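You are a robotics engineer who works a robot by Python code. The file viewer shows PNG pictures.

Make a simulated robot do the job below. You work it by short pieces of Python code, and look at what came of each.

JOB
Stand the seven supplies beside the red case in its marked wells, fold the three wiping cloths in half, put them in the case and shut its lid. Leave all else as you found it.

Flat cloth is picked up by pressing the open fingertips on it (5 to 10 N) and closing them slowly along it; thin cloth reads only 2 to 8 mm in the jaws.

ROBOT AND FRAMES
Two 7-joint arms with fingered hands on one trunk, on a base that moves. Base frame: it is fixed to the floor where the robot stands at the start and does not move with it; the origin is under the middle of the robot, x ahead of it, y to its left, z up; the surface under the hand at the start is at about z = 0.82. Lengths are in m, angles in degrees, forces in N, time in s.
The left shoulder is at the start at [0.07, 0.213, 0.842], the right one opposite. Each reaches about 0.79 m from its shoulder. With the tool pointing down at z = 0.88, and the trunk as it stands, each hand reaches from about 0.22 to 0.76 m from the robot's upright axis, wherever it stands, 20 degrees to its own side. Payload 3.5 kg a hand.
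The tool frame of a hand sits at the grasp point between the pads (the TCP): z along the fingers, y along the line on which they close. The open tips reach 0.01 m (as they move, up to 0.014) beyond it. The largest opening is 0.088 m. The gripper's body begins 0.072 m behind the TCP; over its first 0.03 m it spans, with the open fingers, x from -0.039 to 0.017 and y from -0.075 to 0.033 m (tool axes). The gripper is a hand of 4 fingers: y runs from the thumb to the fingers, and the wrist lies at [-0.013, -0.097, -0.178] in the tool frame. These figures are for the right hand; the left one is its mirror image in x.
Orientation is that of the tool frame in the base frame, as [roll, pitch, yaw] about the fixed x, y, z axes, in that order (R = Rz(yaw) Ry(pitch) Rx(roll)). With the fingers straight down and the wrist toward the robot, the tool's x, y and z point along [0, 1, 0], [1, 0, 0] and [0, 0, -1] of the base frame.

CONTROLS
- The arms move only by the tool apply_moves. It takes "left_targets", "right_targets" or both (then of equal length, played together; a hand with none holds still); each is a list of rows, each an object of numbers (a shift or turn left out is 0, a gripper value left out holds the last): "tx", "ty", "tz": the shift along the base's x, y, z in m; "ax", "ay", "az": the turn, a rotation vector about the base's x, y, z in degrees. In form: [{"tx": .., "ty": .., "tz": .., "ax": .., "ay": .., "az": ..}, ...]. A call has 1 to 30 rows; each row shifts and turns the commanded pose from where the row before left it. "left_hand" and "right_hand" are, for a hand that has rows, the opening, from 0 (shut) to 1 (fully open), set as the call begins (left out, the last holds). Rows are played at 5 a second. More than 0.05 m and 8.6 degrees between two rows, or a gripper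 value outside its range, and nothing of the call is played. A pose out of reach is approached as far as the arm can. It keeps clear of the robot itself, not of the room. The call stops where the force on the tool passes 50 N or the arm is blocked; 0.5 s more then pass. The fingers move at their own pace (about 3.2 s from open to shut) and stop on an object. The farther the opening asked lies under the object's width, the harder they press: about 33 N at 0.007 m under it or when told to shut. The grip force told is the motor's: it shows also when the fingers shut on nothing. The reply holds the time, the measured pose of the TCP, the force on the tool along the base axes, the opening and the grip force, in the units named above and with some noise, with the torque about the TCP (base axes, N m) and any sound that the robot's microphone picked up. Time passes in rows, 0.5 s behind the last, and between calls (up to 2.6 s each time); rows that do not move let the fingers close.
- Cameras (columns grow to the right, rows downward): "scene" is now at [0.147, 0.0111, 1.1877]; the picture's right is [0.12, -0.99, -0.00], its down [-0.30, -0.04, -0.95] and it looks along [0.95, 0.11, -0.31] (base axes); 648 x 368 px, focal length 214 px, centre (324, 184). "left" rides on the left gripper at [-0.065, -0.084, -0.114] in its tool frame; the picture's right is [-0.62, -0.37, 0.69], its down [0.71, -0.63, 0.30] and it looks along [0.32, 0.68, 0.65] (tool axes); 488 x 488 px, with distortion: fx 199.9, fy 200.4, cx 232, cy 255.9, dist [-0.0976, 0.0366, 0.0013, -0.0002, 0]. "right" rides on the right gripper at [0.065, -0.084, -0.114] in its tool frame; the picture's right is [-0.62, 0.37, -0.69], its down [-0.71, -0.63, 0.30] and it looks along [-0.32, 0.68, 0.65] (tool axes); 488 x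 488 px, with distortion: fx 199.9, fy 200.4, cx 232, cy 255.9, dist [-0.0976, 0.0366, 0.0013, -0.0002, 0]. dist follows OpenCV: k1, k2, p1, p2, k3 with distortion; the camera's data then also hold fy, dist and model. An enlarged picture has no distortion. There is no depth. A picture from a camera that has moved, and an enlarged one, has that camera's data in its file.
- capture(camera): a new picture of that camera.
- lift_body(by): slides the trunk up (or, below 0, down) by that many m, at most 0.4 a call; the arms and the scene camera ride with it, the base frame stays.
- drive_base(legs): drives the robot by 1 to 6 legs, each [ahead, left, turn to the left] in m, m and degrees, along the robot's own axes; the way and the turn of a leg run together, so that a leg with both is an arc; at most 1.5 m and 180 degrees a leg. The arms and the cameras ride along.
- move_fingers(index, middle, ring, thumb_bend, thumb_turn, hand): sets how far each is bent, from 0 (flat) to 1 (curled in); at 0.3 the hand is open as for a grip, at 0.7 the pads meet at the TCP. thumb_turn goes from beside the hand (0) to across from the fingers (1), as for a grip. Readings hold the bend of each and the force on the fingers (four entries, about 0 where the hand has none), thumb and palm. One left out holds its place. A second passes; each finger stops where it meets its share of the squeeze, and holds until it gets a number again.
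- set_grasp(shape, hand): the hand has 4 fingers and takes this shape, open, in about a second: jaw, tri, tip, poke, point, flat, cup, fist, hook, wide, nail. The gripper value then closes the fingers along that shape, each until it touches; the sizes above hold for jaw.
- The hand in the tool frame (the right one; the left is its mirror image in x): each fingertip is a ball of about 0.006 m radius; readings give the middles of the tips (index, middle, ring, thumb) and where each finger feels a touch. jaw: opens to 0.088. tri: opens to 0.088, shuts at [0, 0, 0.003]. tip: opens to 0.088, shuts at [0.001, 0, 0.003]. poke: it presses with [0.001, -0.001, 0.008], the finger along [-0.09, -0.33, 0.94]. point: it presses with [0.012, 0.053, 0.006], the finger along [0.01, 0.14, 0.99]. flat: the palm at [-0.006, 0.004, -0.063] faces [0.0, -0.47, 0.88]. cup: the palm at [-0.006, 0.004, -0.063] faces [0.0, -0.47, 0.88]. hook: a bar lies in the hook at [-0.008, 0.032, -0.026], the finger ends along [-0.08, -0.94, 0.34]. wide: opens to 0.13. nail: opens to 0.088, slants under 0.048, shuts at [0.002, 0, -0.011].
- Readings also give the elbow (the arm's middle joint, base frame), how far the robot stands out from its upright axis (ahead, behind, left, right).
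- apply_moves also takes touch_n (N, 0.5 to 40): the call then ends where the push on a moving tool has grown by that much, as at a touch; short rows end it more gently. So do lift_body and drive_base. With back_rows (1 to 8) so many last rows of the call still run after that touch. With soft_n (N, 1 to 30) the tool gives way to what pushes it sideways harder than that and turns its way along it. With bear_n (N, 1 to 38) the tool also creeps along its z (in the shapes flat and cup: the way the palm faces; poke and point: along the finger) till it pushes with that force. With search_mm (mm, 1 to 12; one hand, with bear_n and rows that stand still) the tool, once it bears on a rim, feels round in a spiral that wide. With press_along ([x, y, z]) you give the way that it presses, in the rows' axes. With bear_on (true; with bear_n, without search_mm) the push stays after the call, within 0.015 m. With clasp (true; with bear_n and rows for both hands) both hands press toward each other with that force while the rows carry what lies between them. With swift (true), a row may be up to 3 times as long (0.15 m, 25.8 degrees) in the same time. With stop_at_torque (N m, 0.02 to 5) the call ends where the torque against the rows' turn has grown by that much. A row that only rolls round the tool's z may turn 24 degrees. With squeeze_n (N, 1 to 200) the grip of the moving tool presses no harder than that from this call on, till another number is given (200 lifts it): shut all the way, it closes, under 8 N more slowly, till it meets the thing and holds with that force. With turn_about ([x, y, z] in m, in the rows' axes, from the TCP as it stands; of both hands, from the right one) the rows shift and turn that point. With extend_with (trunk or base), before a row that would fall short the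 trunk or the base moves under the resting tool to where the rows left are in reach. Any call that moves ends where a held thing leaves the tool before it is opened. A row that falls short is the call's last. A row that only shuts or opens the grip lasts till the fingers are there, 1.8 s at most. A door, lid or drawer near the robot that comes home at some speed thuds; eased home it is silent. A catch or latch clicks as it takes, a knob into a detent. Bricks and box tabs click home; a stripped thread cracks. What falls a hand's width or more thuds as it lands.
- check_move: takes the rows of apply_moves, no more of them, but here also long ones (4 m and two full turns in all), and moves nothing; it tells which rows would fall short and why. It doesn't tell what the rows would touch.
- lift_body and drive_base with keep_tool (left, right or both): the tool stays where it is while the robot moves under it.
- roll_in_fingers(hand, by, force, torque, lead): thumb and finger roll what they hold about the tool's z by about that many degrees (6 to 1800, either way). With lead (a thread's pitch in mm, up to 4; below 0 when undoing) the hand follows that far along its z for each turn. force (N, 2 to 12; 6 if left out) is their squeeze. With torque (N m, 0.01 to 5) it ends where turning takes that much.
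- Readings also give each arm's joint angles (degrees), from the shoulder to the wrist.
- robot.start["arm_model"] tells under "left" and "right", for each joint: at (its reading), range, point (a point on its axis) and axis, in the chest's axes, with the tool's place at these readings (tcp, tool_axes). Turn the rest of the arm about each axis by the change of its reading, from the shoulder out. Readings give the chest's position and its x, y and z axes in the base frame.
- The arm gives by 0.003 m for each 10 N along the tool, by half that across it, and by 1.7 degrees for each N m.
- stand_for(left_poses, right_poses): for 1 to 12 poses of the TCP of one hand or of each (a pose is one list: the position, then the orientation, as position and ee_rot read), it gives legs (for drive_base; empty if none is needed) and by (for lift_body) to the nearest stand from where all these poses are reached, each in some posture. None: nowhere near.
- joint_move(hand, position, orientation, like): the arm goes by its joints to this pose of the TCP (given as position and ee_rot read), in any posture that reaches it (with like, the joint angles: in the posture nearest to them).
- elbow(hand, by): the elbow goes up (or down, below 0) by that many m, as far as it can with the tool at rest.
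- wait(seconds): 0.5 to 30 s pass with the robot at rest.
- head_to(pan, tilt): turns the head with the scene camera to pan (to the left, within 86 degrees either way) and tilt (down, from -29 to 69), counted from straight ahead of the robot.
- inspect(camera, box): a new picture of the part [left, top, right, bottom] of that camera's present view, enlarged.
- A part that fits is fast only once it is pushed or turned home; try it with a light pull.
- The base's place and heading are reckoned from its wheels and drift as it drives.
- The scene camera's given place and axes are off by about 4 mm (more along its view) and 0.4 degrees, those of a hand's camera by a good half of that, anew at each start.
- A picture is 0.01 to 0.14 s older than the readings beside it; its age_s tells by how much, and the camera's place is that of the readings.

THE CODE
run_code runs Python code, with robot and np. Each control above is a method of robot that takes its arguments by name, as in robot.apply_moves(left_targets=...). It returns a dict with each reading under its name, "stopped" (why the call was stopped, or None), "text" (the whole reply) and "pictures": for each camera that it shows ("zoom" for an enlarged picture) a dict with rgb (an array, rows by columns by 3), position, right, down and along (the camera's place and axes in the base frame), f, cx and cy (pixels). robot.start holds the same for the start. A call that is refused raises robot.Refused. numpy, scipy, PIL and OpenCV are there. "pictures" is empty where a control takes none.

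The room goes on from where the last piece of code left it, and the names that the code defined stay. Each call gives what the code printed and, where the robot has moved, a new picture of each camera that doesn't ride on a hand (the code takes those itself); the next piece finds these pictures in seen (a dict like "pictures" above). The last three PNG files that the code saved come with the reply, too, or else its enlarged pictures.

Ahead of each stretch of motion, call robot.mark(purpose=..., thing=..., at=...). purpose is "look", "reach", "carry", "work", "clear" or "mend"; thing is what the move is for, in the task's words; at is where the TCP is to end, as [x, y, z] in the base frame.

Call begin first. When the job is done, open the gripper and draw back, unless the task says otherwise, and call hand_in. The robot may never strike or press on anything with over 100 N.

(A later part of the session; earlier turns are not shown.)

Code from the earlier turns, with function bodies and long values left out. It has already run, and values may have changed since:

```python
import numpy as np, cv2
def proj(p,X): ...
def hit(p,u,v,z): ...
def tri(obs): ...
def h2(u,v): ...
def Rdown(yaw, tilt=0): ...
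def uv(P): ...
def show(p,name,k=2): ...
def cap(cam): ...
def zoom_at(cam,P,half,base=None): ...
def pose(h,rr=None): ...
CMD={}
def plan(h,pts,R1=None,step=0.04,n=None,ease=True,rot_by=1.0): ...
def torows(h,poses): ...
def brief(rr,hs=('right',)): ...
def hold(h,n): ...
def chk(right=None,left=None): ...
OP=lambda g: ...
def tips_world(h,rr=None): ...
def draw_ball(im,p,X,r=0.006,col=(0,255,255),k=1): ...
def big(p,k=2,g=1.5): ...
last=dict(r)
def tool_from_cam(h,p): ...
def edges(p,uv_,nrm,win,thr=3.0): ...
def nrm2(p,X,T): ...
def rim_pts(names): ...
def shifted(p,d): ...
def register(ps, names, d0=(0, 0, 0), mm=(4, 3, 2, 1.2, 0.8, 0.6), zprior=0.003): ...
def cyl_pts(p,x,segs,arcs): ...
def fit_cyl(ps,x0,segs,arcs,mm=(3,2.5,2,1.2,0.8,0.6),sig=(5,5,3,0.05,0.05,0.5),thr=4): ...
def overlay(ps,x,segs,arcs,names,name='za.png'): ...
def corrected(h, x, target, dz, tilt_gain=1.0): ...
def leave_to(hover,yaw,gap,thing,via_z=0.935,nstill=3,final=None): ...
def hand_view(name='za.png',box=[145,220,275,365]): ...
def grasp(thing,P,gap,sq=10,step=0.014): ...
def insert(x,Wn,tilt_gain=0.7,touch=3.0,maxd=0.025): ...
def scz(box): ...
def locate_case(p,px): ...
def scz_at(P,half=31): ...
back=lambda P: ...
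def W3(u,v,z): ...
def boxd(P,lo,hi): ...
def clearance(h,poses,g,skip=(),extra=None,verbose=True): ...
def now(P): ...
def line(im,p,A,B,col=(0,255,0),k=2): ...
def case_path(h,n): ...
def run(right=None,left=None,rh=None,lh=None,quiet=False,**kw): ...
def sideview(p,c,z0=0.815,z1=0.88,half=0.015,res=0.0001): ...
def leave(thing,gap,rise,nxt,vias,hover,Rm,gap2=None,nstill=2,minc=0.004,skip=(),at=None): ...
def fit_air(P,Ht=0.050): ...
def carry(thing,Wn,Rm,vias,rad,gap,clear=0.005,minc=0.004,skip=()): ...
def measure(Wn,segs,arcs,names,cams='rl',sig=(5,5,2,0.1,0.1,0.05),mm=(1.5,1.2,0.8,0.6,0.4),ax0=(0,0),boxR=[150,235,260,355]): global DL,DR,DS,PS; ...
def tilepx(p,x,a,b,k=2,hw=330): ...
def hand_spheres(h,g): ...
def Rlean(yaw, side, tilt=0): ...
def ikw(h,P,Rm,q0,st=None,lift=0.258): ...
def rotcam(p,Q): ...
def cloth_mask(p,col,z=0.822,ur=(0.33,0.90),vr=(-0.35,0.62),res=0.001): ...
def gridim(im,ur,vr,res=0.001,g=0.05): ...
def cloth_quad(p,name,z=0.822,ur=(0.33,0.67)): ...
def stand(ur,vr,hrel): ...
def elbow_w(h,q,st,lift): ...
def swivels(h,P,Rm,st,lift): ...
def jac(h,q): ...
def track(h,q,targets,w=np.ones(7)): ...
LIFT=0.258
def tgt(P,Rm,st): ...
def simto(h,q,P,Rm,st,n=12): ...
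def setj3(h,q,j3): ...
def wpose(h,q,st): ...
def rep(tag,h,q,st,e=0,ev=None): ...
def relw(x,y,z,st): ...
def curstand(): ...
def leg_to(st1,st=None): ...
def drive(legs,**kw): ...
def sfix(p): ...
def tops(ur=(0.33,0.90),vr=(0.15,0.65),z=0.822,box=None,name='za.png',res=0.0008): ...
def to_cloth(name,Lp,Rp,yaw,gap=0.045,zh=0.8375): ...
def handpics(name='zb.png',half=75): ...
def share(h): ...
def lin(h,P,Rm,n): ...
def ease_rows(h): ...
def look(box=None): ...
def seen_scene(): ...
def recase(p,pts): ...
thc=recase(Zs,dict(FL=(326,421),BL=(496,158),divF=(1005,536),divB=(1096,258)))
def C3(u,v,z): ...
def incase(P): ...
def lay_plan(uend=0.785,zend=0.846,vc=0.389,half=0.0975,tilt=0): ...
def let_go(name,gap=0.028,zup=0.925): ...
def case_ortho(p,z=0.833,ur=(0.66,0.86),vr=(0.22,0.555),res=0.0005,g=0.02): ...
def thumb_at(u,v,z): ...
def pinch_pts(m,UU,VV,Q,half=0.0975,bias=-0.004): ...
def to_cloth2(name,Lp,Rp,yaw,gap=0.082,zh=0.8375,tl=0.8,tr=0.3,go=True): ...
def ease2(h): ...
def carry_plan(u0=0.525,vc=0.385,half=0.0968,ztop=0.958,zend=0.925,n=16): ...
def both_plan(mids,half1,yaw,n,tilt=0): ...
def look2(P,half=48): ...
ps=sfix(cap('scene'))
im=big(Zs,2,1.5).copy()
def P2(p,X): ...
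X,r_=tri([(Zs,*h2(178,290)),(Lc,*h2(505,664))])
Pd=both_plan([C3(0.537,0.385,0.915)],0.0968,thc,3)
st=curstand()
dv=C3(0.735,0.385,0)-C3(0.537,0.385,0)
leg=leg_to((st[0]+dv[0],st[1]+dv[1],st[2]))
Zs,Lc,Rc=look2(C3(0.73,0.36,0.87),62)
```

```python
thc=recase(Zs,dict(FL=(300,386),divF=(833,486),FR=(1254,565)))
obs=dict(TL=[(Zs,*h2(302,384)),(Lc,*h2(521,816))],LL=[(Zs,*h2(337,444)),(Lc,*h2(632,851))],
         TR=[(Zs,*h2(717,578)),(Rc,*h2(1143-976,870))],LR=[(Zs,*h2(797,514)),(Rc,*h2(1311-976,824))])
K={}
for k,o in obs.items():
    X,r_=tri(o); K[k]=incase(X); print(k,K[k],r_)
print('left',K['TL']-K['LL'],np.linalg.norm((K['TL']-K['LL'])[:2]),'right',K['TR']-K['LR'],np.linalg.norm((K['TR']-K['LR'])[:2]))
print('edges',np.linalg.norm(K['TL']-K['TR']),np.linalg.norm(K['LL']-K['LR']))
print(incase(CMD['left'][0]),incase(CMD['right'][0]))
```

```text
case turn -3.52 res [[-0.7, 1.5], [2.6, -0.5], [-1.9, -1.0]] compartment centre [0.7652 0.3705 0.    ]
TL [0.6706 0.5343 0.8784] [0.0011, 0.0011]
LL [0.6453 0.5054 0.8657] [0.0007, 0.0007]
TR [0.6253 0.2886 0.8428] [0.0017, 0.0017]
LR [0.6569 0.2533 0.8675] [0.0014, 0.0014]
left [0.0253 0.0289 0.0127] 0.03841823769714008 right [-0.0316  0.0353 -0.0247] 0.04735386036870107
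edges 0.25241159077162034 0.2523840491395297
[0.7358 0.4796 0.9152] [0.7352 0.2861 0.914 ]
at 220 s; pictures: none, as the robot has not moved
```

```python
st=curstand()
for vc_ in (0.385,0.30,0.22):
    print('centre v',vc_)
    seqs={}
    for h,sg in (('left',1),('right',-1)):
        q=np.array(last[h+'_joint angles']); Rm=Rdown(-12.6+thc)
        pts=[C3(0.70,0.385+sg*0.0968,0.97),C3(0.545,vc_+sg*0.0968,0.965),C3(0.535,vc_+sg*0.0968,0.85)]; seqs[h]=[(p,Rm) for p in pts]
        for i,p in enumerate(pts):
            q,e,ev=simto(h,q,p,Rm,st)
            if i: rep(str(i),h,q,st,e,ev)
    print(robot.check_move(right_targets=torows('right',seqs['right']),left_targets=torows('left',seqs['left']))['text'][:400])
```

```text
centre v 0.385
1        left  [162.  29.  -5. 119.   2.  -9. -43.] tcp [0.556 0.476 0.965] elbow [0.236 0.463 1.335] err 0.0 max v 0.463
2        left  [143.  35.  -4. 120.  -4.   8. -52.] tcp [0.546 0.477 0.85 ] elbow [0.287 0.505 1.275] err 0.0 max v 0.505
1        right [133. -21.  75.  92.  83. -12.  39.] tcp [0.544 0.283 0.965] elbow [0.456 0.072 1.275] err 0.3 max v 0.072
2        right [114. -22.  68.  92.  83.   4.  47.] tcp [0.559 0.277 0.859] elbow [0.5   0.088 1.198] err 26.7 max v 0.088
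right hand would fall short: row 2, 3 (row 2: the arm would meet the robot's body; short by 0.044 m and 0.0 degrees; the last pose is in reach with the trunk moved by 0.1 m; with extend_with the robot looks for a place from which the rows are in reach)
left fingertips at the last pose, as now bent (base frame): [[0.635, 0.338, 0.847], [0.644, 0.353, 0.849], [0.639, 0.368, 0.905], [0.628, 0.348, 0.
centre v 0.3
1        left  [163.  22.   6. 130.   6.   0. -31.] tcp [0.551 0.392 0.965] elbow [0.248 0.427 1.355] err 0.0 max v 0.436
2        left  [141.  25.   5. 131.   0.  21. -40.] tcp [0.541 0.392 0.85 ] elbow [0.322 0.467 1.291] err 0.0 max v 0.467
1        right [135.  -8.  77. 117.  83. -10.  50.] tcp [0.539 0.199 0.965] elbow [0.484 0.012 1.301] err 0.3 max v 0.047
2        right [122. -18.  65. 117.  79.   5.  63.] tcp [0.529 0.199 0.85 ] elbow [0.498 0.07  1.233] err 0.0 max v 0.070
every row is in reach
left fingertips at the last pose, as now bent (base frame): [[0.611, 0.256, 0.847], [0.621, 0.271, 0.849], [0.616, 0.286, 0.905], [0.605, 0.266, 0.848]]
right fingertips at the last pose, as now bent (base frame): [[0.568, 0.083, 0.848], [0.564, 0.07, 0.848], [0.55, 0.06, 0.905], [0.556, 0.081, 0.85]]
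centre v 0.22
1        left  [163.  13.  19. 136.  10.   5. -14.] tcp [0.546 0.312 0.965] elbow [0.266 0.377 1.37 ] err 0.0 max v 0.433
2        left  [140.  11.  16. 137.   7.  30. -20.] tcp [0.536 0.312 0.85 ] elbow [0.364 0.399 1.305] err 0.0 max v 0.399
1        right [138.   4.  78. 137.  82.  -9.  58.] tcp [0.534 0.118 0.965] elbow [ 0.496 -0.047  1.318] err 0.0 max v 0.041
2        right [122. -11.  64. 137.  81.  10.  74.] tcp [0.524 0.119 0.85 ] elbow [0.519 0.037 1.242] err 0.0 max v 0.037
every row is in reach
left fingertips at the last pose, as now bent (base frame): [[0.589, 0.179, 0.847], [0.599, 0.194, 0.849], [0.593, 0.209, 0.905], [0.583, 0.189, 0.848]]
right fingertips at the last pose, as now bent (base frame): [[0.546, 0.006, 0.848], [0.542, -0.006, 0.848], [0.528, -0.017, 0.905], [0.534, 0.004, 0.85]]
at 220 s; pictures: scene
```

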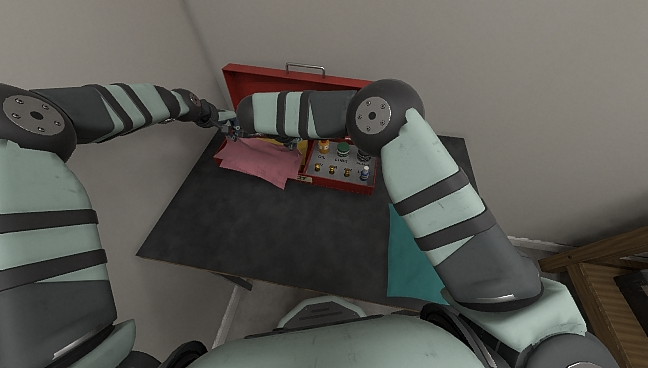

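```python
Pb=both_plan([C3(0.705,0.380,0.932),C3(0.678,0.372,0.965)],0.0968,thc,6)
t=robot.check_move(right_targets=torows('right',Pb['right']),left_targets=torows('left',Pb['left']))['text']; print(t[:200])
assert 'every row is in reach' in t
robot.mark(purpose='mend',thing='pink wiping cloth',at=list(C3(0.52,0.275,0.965)))
rr=run(right=Pb['right'],left=Pb['left'],quiet=True)
st=curstand(); dv=C3(0.52,0.372,0)-C3(0.678,0.372,0); leg=leg_to((st[0]+dv[0],st[1]+dv[1],st[2])); print(leg)
drive([leg])
print(incase(CMD['left'][0]),incase(CMD['right'][0]))
Zs,Lc,Rc=look2(C3(0.53,0.372,0.89),38)
```

```text
every row is in reach
left fingertips at the last pose, as now bent (base frame): [[0.768, 0.285, 0.962], [0.778, 0.3, 0.964], [0.773, 0.315, 1.02], [0.762, 0.296, 0.963]]
right fingertips at the last
[-0.14748447867662257, 0.05667740775198604, 0.0]
t 224.1 stopped None
  left [0.618, 0.3389, 0.9644] [180.0, -0.1, 73.8] F [-0.3, -0.8, -0.2] gap 0.0011 grip 10.2 ff [0.0, 0.0, 0.0, 0.0, 0.0, 0.0] elbow [0.2751, 0.3919, 1.3021]
  right [0.5648, 0.1527, 0.9645] [-179.9, -0.1, 73.9] F [0.4, 0.7, -0.4] gap 0.0068 grip 10.8 ff [0.0, 0.0, 0.0, 0.0, 0.0, 0.1] elbow [0.3408, -0.024, 1.2661]
 stand uv [0.0192 0.0781] 17.8 [0.0354, 0.0709, 5.2] left elbow [0.183  0.4425 1.3021]
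[0.5186 0.4693 0.9644] [0.5192 0.2757 0.9645]
at 226 s; pictures: scene, za.png, zb.png
```

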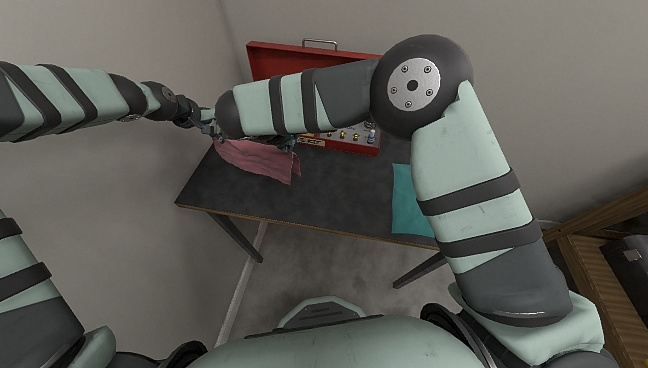

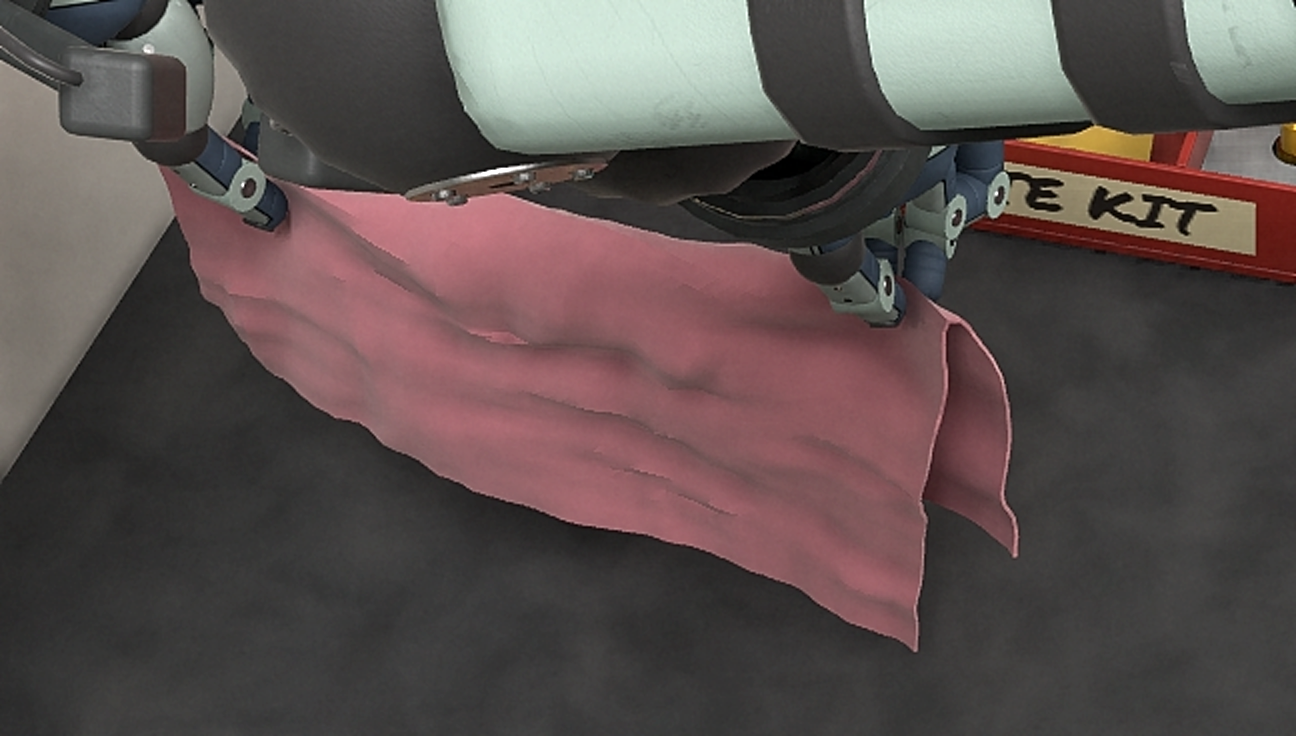

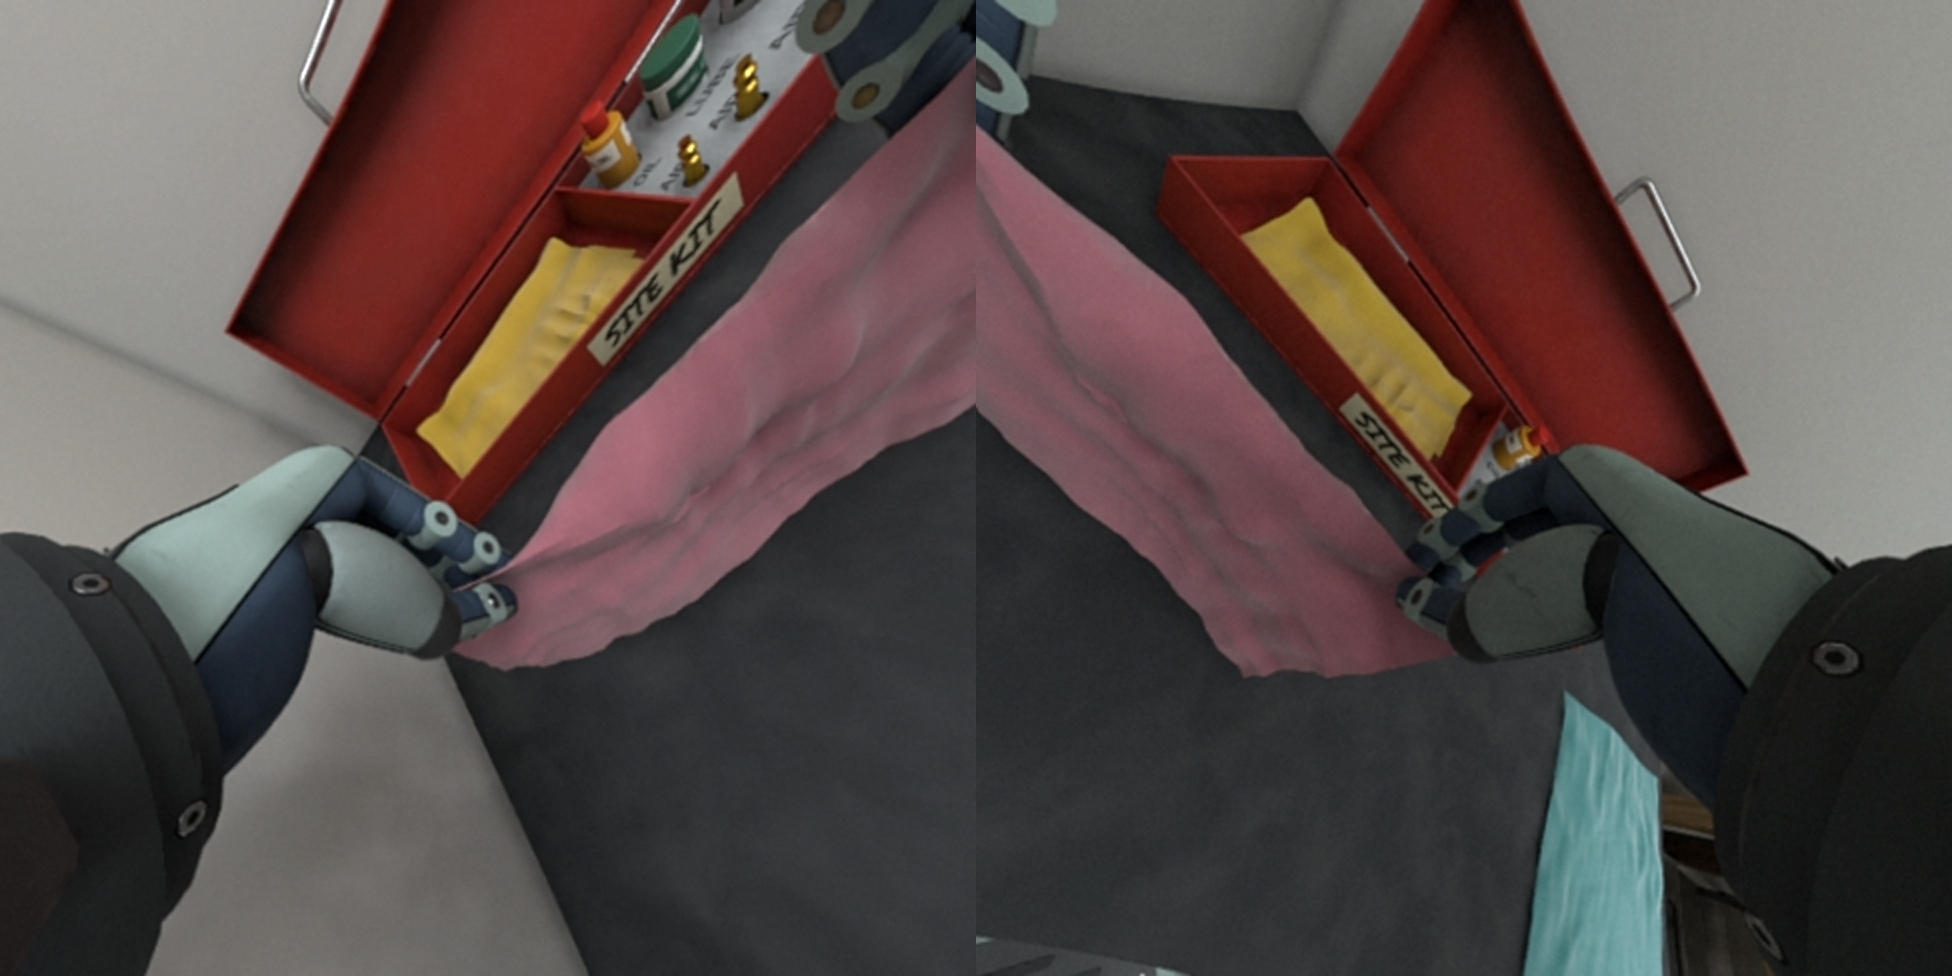

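```python
X,r_=tri([(Zs,*h2(916,651)),(Rc,*h2(1245-976,677))]); print('TR',incase(X),r_)
for z in (0.84,0.85,0.86): print(z,'LR',incase(hit(Zs,*h2(1016,556),z)))
Pl=both_plan([C3(0.521,0.372,0.90)],0.0968,thc,7)
t=robot.check_move(right_targets=torows('right',Pl['right']),left_targets=torows('left',Pl['left']))['text']; print(t[:30])
assert 'every row is in reach' in t
robot.mark(purpose='mend',thing='pink wiping cloth',at=list(Pl['right'][-1][0]))
rr=run(right=Pl['right'],left=Pl['left'],quiet=True)
Zs,Lc,Rc=look2(C3(0.53,0.372,0.86),42)
```

```text
TR [0.4823 0.2756 0.8359] [0.0028, 0.0028]
0.84 LR [0.52   0.2552 0.84  ]
0.85 LR [0.5133 0.2522 0.85  ]
0.86 LR [0.5067 0.2491 0.86  ]
every row is in reach
left fin
at 228 s; pictures: scene, za.png, zb.png
```

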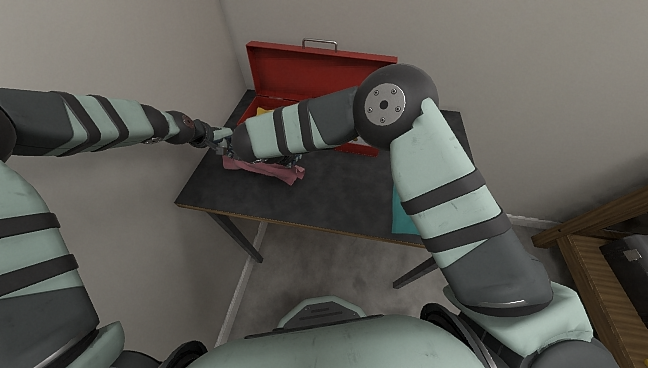

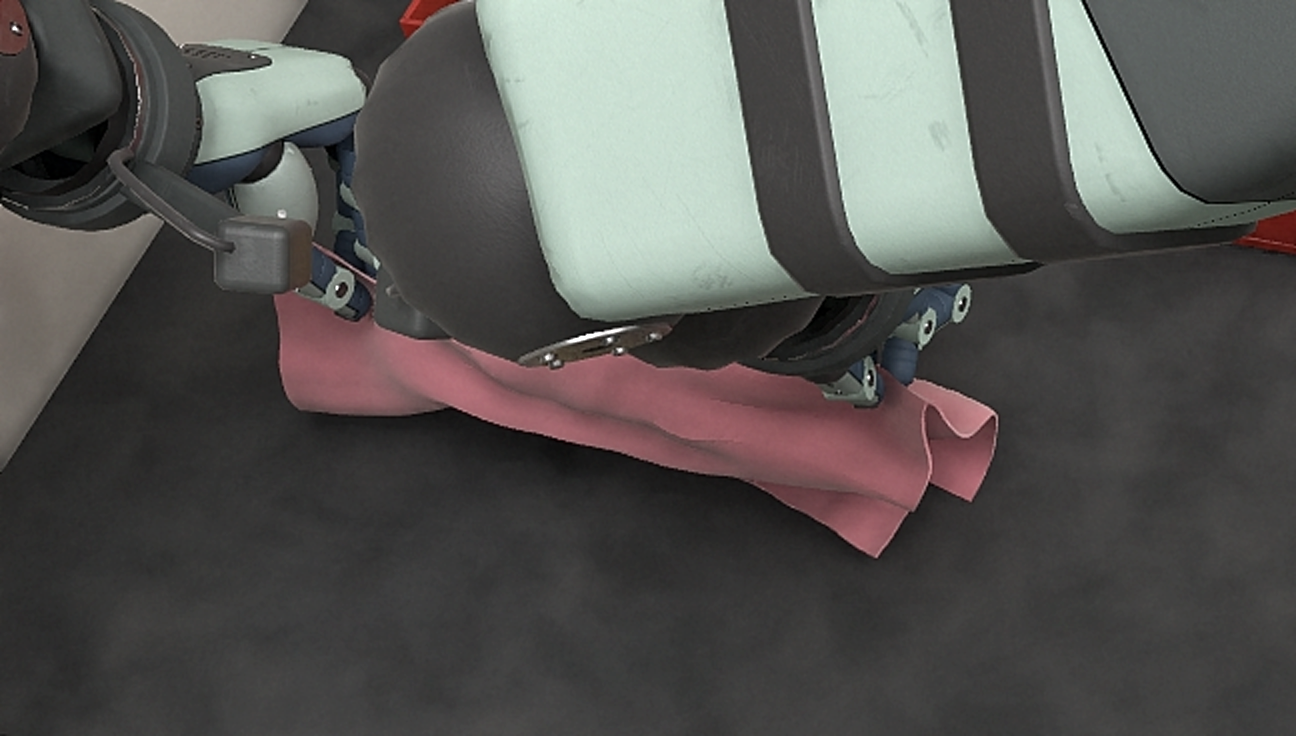

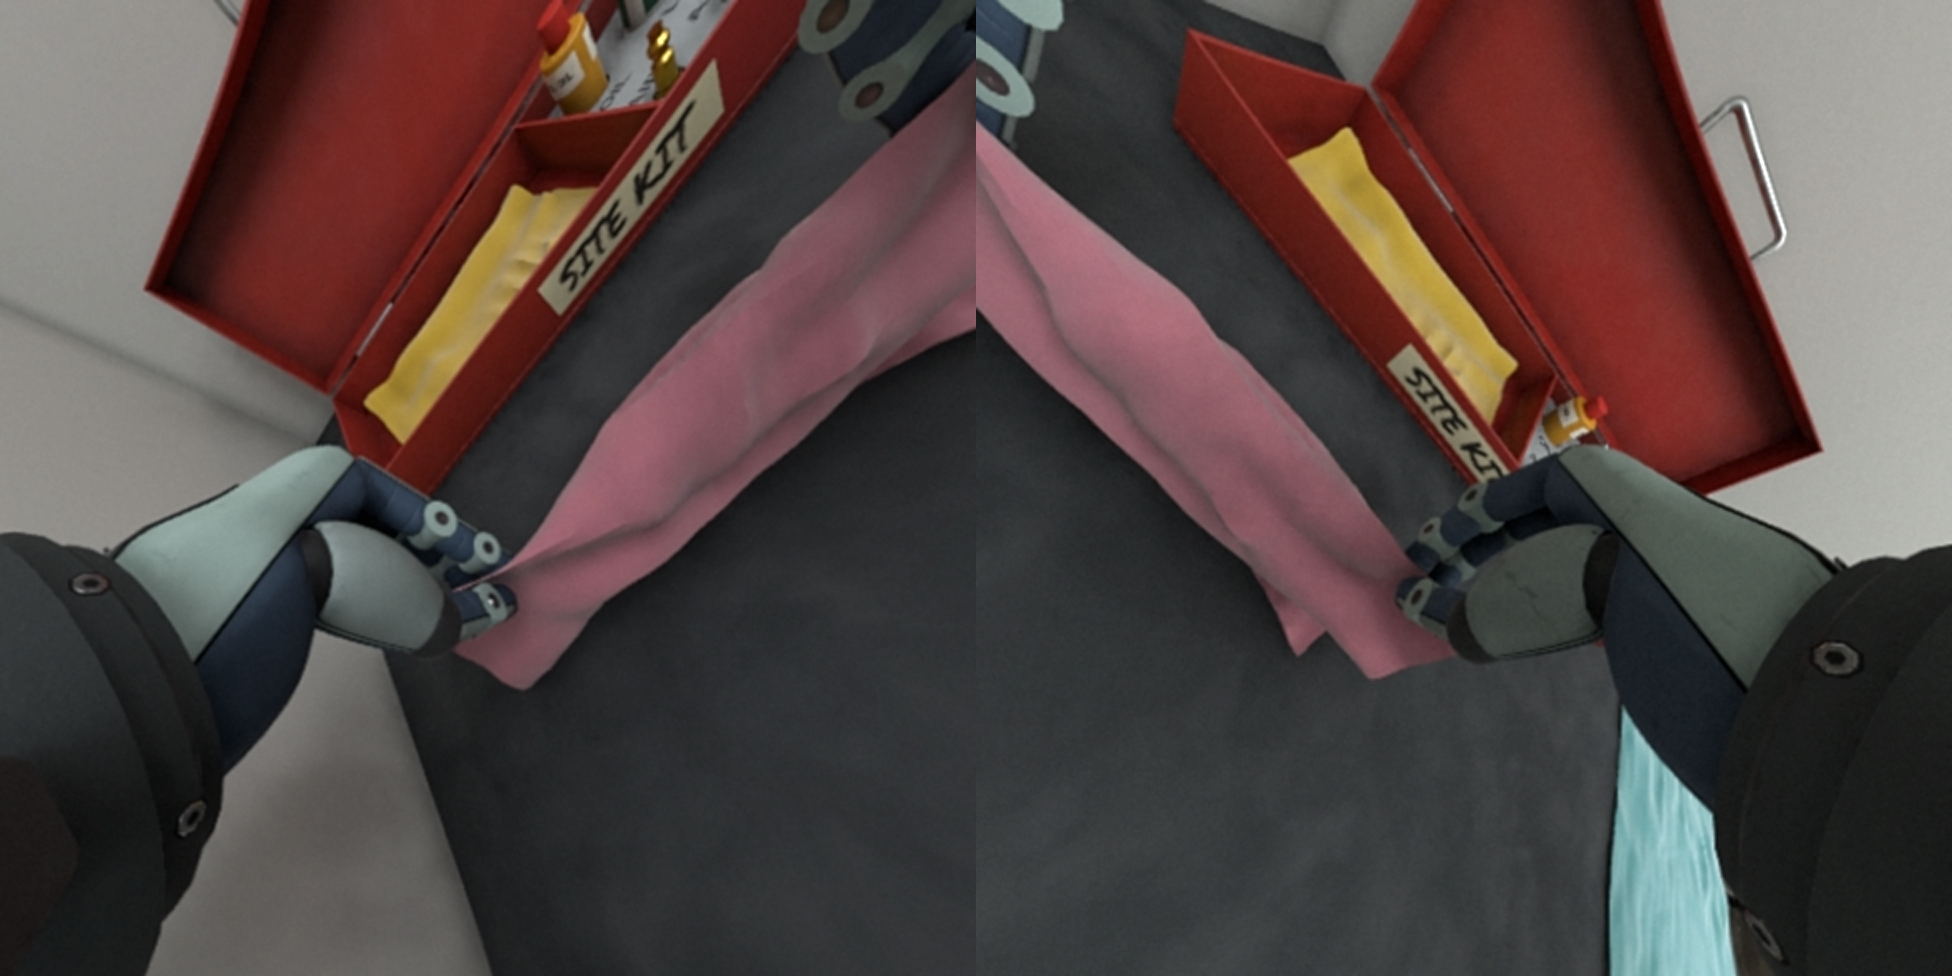

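```python
vc=0.365
P1=both_plan([C3(0.50,0.37,0.945),C3(0.468,vc,0.962)],0.0968,thc,6)
save=dict(CMD); CMD['left'],CMD['right']=P1['left'][-1],P1['right'][-1]
P2_=both_plan([C3(0.50,vc,0.945),C3(0.545,vc,0.915),C3(0.585,vc,0.875),C3(0.606,vc,0.845)],0.0968,thc,13)
CMD.update(save)
Pa={h:P1[h]+P2_[h] for h in P1}
for h in Pa: clearance(h,Pa[h],0.045,skip=('table',))
st=curstand()
for h in Pa:
    qs=track(h,np.array(last[h+'_joint angles']),[tgt(p,Rm,st) for p,Rm in Pa[h]]); print(h,'elbow v max',max(round(float(uv(elbow_w(h,x,st,LIFT))[1]),3) for x in qs),np.array(qs).min(0).round(0),np.array(qs).max(0).round(0))
chk(right=Pa['right'],left=Pa['left'])
```

```text
left clearance mm (row): {'front': (15, 18)}
right clearance mm (row): {'front': (15, 18), 'div': (21, 18), 'plate': (28, 18)}
left elbow v max 0.453 [112.  10.   6.  63.  -0. -16. -34.] [148.  21.  15. 105.   2. -10. -30.]
right elbow v max 0.068 [110. -15.  43.  63.  57.  -9.  12.] [132. -13.  63.  91.  74.  -3.  30.]
every row is in reach
left fingertips at the last pose, as now bent (base frame): [[0.697, 0.299, 0.842], [0.707, 0.314, 0.844], [0.701, 0.329, 0.9], [0.691, 0.309, 0.843]]
right fingertips at the last pose, as now bent (base frame): [[0.654, 0.126, 0.843], [0.649, 0.113, 0.843], [0.636, 0.103, 0.9], [0.642, 0.124, 0.845]]
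at 228 s; pictures: scene
```

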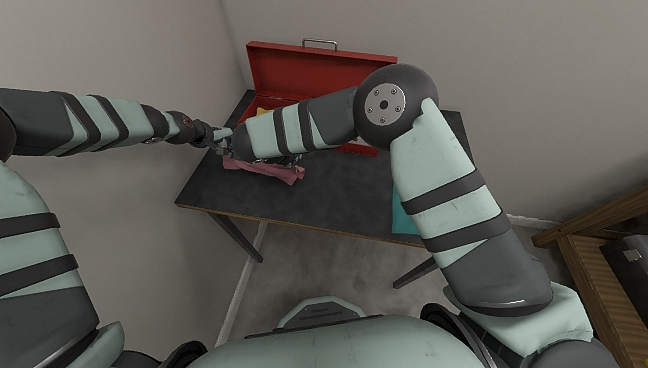

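```python
vc=0.365
P1=both_plan([C3(0.497,0.37,0.945),C3(0.463,vc,0.962)],0.0968,thc,6)
save=dict(CMD); CMD['left'],CMD['right']=P1['left'][-1],P1['right'][-1]
P2_=both_plan([C3(0.495,vc,0.945),C3(0.54,vc,0.915),C3(0.58,vc,0.875),C3(0.601,vc,0.845)],0.0968,thc,13)
CMD.update(save)
Pa={h:P1[h]+P2_[h] for h in P1}
robot.mark(purpose='mend',thing='pink wiping cloth',at=list(Pa['right'][-1][0]))
rr=run(right=Pa['right'],left=Pa['left'])
Zs,Lc,Rc=look2(C3(0.55,0.365,0.84),42)
```

```text
t 231.6 stopped None
  right [0.6408, 0.123, 0.8452] [-180.0, 0.1, 74.0] F [0.0, 0.2, 0.9] gap 0.007 grip 9.4 ff [0.1, 0.0, 0.0, 0.0, 0.1, 0.1] elbow [0.382, -0.0161, 1.1819]
  left [0.6952, 0.3087, 0.8457] [-179.9, -0.1, 74.0] F [-0.3, 0.1, 1.6] gap 0.0011 grip 9.6 ff [0.0, 0.0, 0.0, 0.0, 0.1, 0.0] elbow [0.3579, 0.3591, 1.192]
  > left joints allow a turn about the tool's z of: [40.0, -50.0]
  > right joints allow a turn about the tool's z of: [10.0, -120.0]
at 232 s; pictures: scene, za.png, zb.png
```

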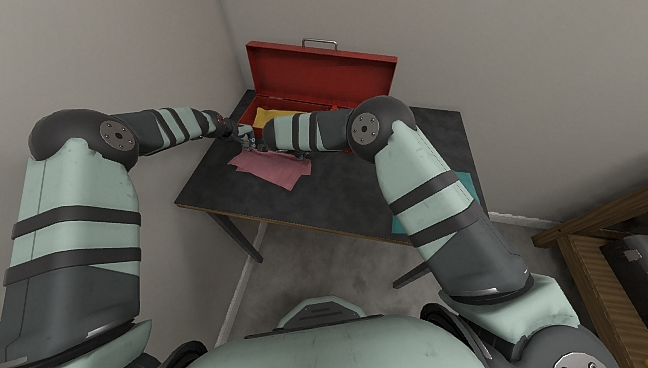

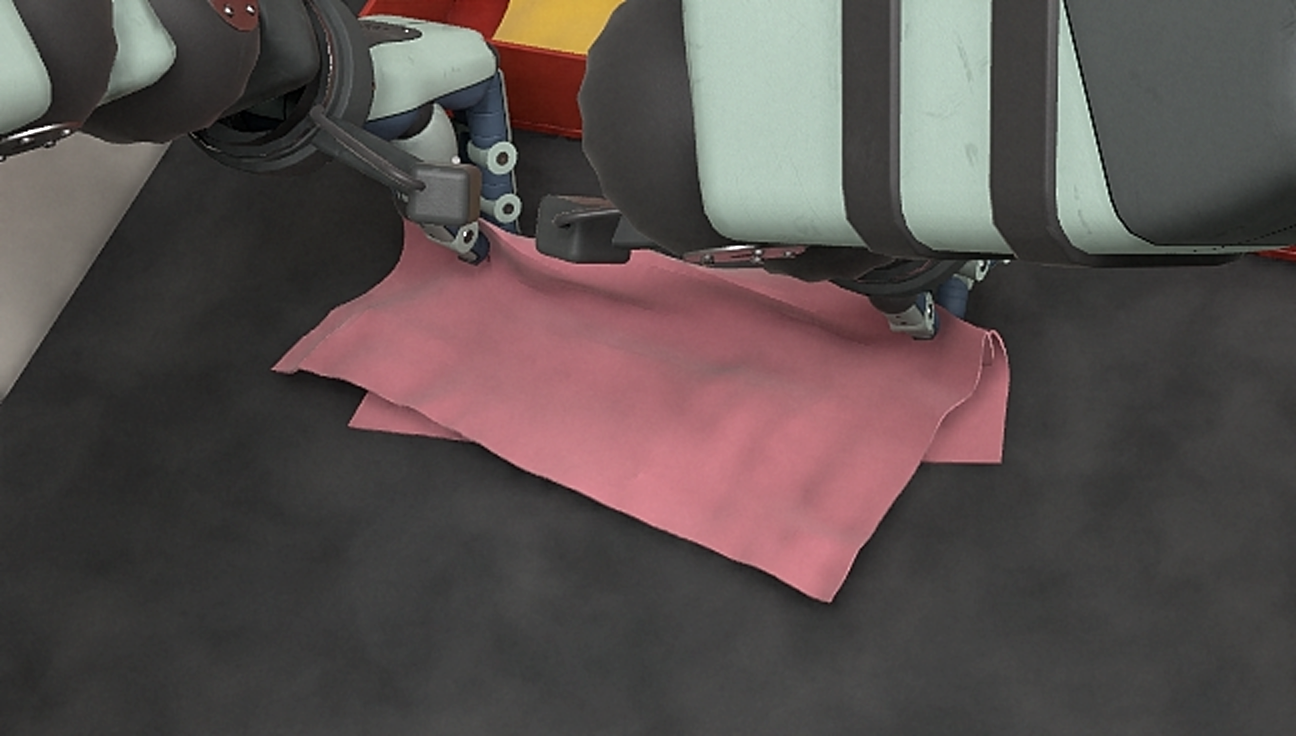

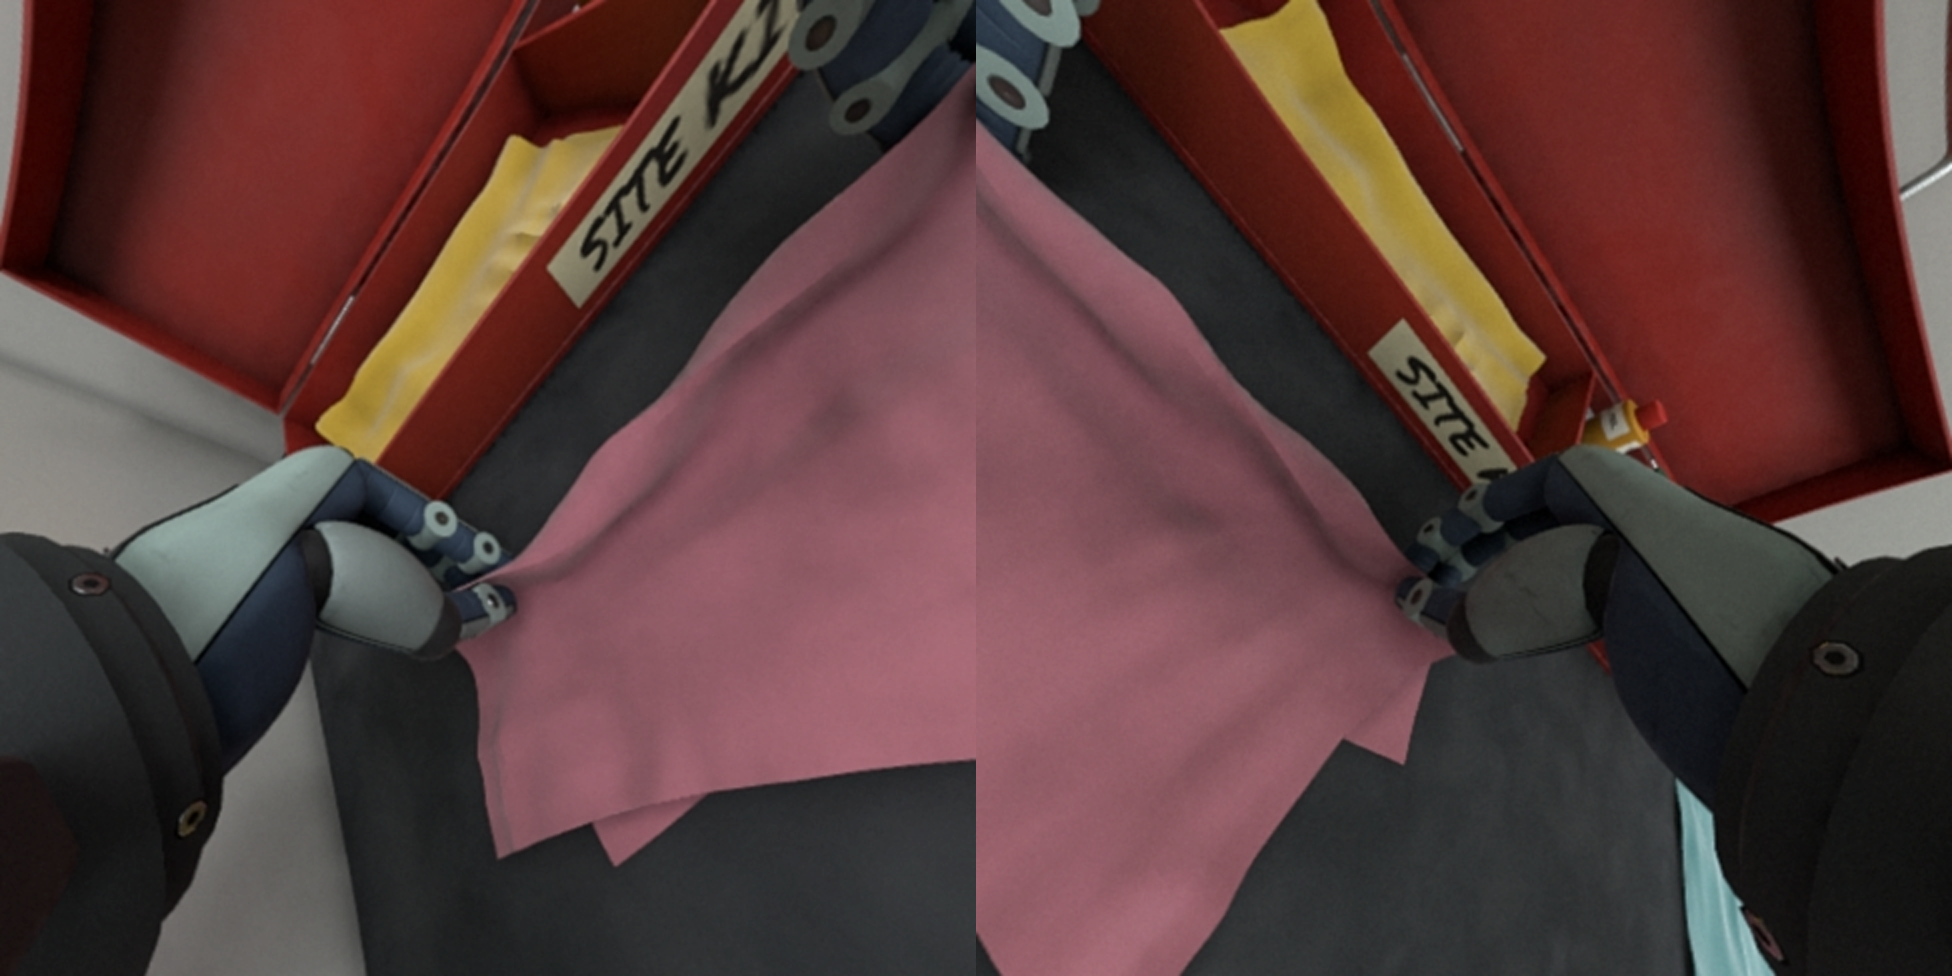

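```python
def orth3(ps,z=0.823,ur=(0.43,0.68),vr=(0.19,0.55),res=0.0006):
    ims=[case_ortho(p,z,ur,vr,res,0.02) for p in ps]
    for im in ims:
        for h in ('left','right'):
            t=incase(pose(h)[0]); cv2.drawMarker(im,(int((vr[1]-t[1])/res),int((ur[1]-t[0])/res)),(0,255,255),cv2.MARKER_CROSS,12,1)
    return np.hstack(ims)
show(orth3([Zs,Lc,Rc]),'za.png',1)
for k,px in dict(TL=(272,371),LL=(347,427),TR=(830,602),LR=(1002,463)).items(): print(k,incase(hit(Zs,*h2(*px),0.823)))
X,r_=tri([(Zs,*h2(272,371)),(Lc,*h2(498,858))]); print('TL',incase(X),r_)
X,r_=tri([(Zs,*h2(347,427)),(Lc,*h2(616,866))]); print('LL',incase(X),r_)
X,r_=tri([(Zs,*h2(1002,463)),(Rc,*h2(1405-976,764))]); print('LR',incase(X),r_)
Zr=sfix(zoom_at('scene',C3(0.585,0.255,0.835),14,sfix(cap('scene')))); show(big(Zr,2,1.4),'zb.png',1)
```

```text
TL [0.5279 0.5189 0.823 ]
LL [0.5092 0.4779 0.823 ]
TR [0.4759 0.2736 0.823 ]
LR [0.5494 0.2299 0.823 ]
TL [0.5261 0.5176 0.8272] [0.0016, 0.0016]
LL [0.5101 0.4797 0.822 ] [0.0009, 0.0009]
LR [0.5499 0.2285 0.8265] [0.0026, 0.0026]
at 232 s; pictures: za.png, zb.png
```

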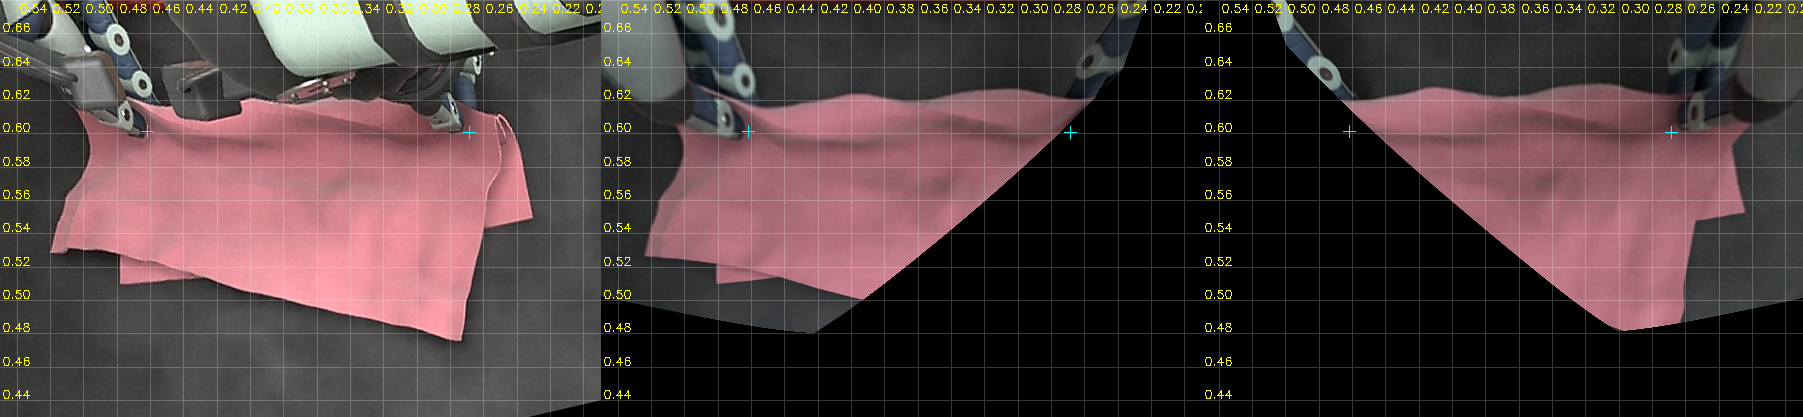

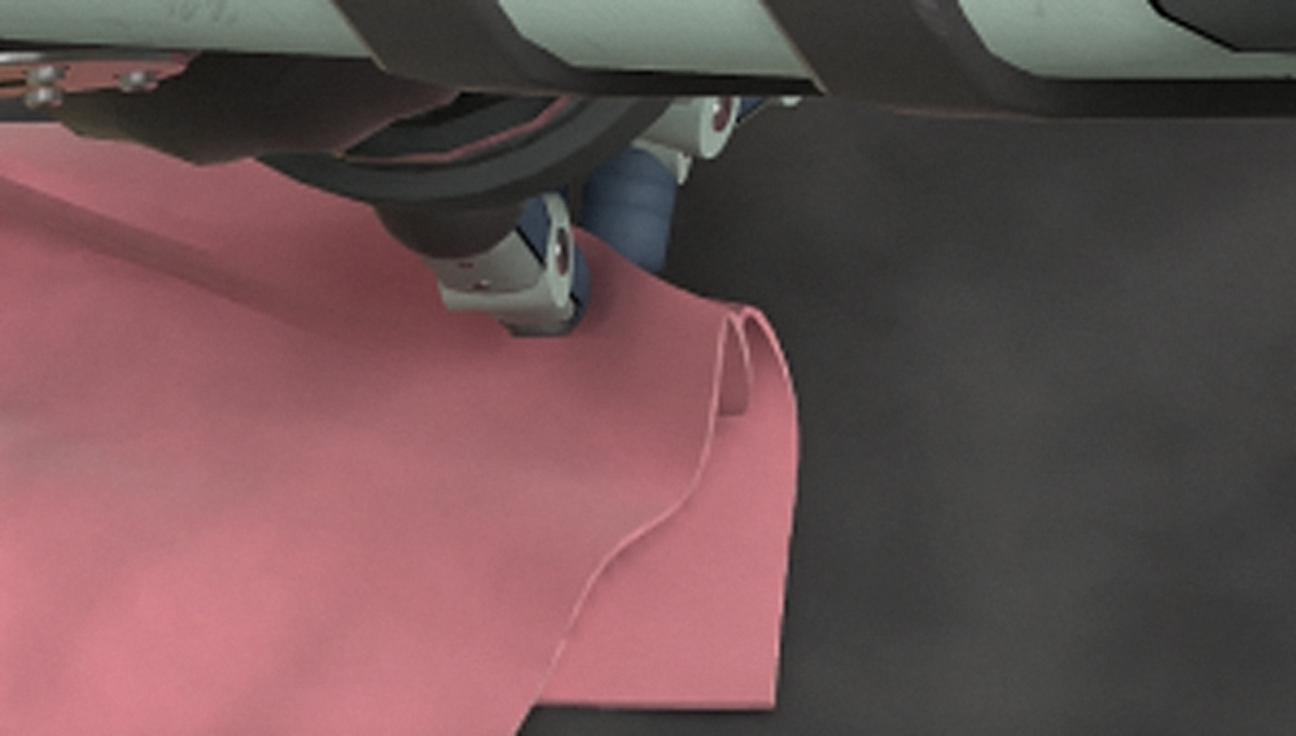

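```python
robot.mark(purpose='mend',thing='pink wiping cloth',at=list(CMD['right'][0]+[0,0,0.012]))
p,Rm=CMD['right']
rr=run(right=hold('right',3)+plan('right',[p+[0,0,0.012]],n=6),rh=OP(0.05))
Zs,Lc,Rc=look2(C3(0.55,0.365,0.84),42)
Zr=sfix(zoom_at('scene',C3(0.585,0.255,0.835),14,sfix(cap('scene')))); show(big(Zr,2,1.4),'zc.png',1)
```

```text
t 234.6 stopped None
  right [0.6406, 0.1233, 0.8574] [-180.0, 0.0, 74.0] F [0.2, 0.1, 0.4] gap 0.049 grip 0.1 ff [0.0, 0.1, 0.1, 0.1, 0.0, 0.0] elbow [0.3801, -0.0178, 1.19]
  > right joints allow a turn about the tool's z of: [10.0, -120.0]
at 235 s; pictures: scene, za.png, zb.png, zc.png
```

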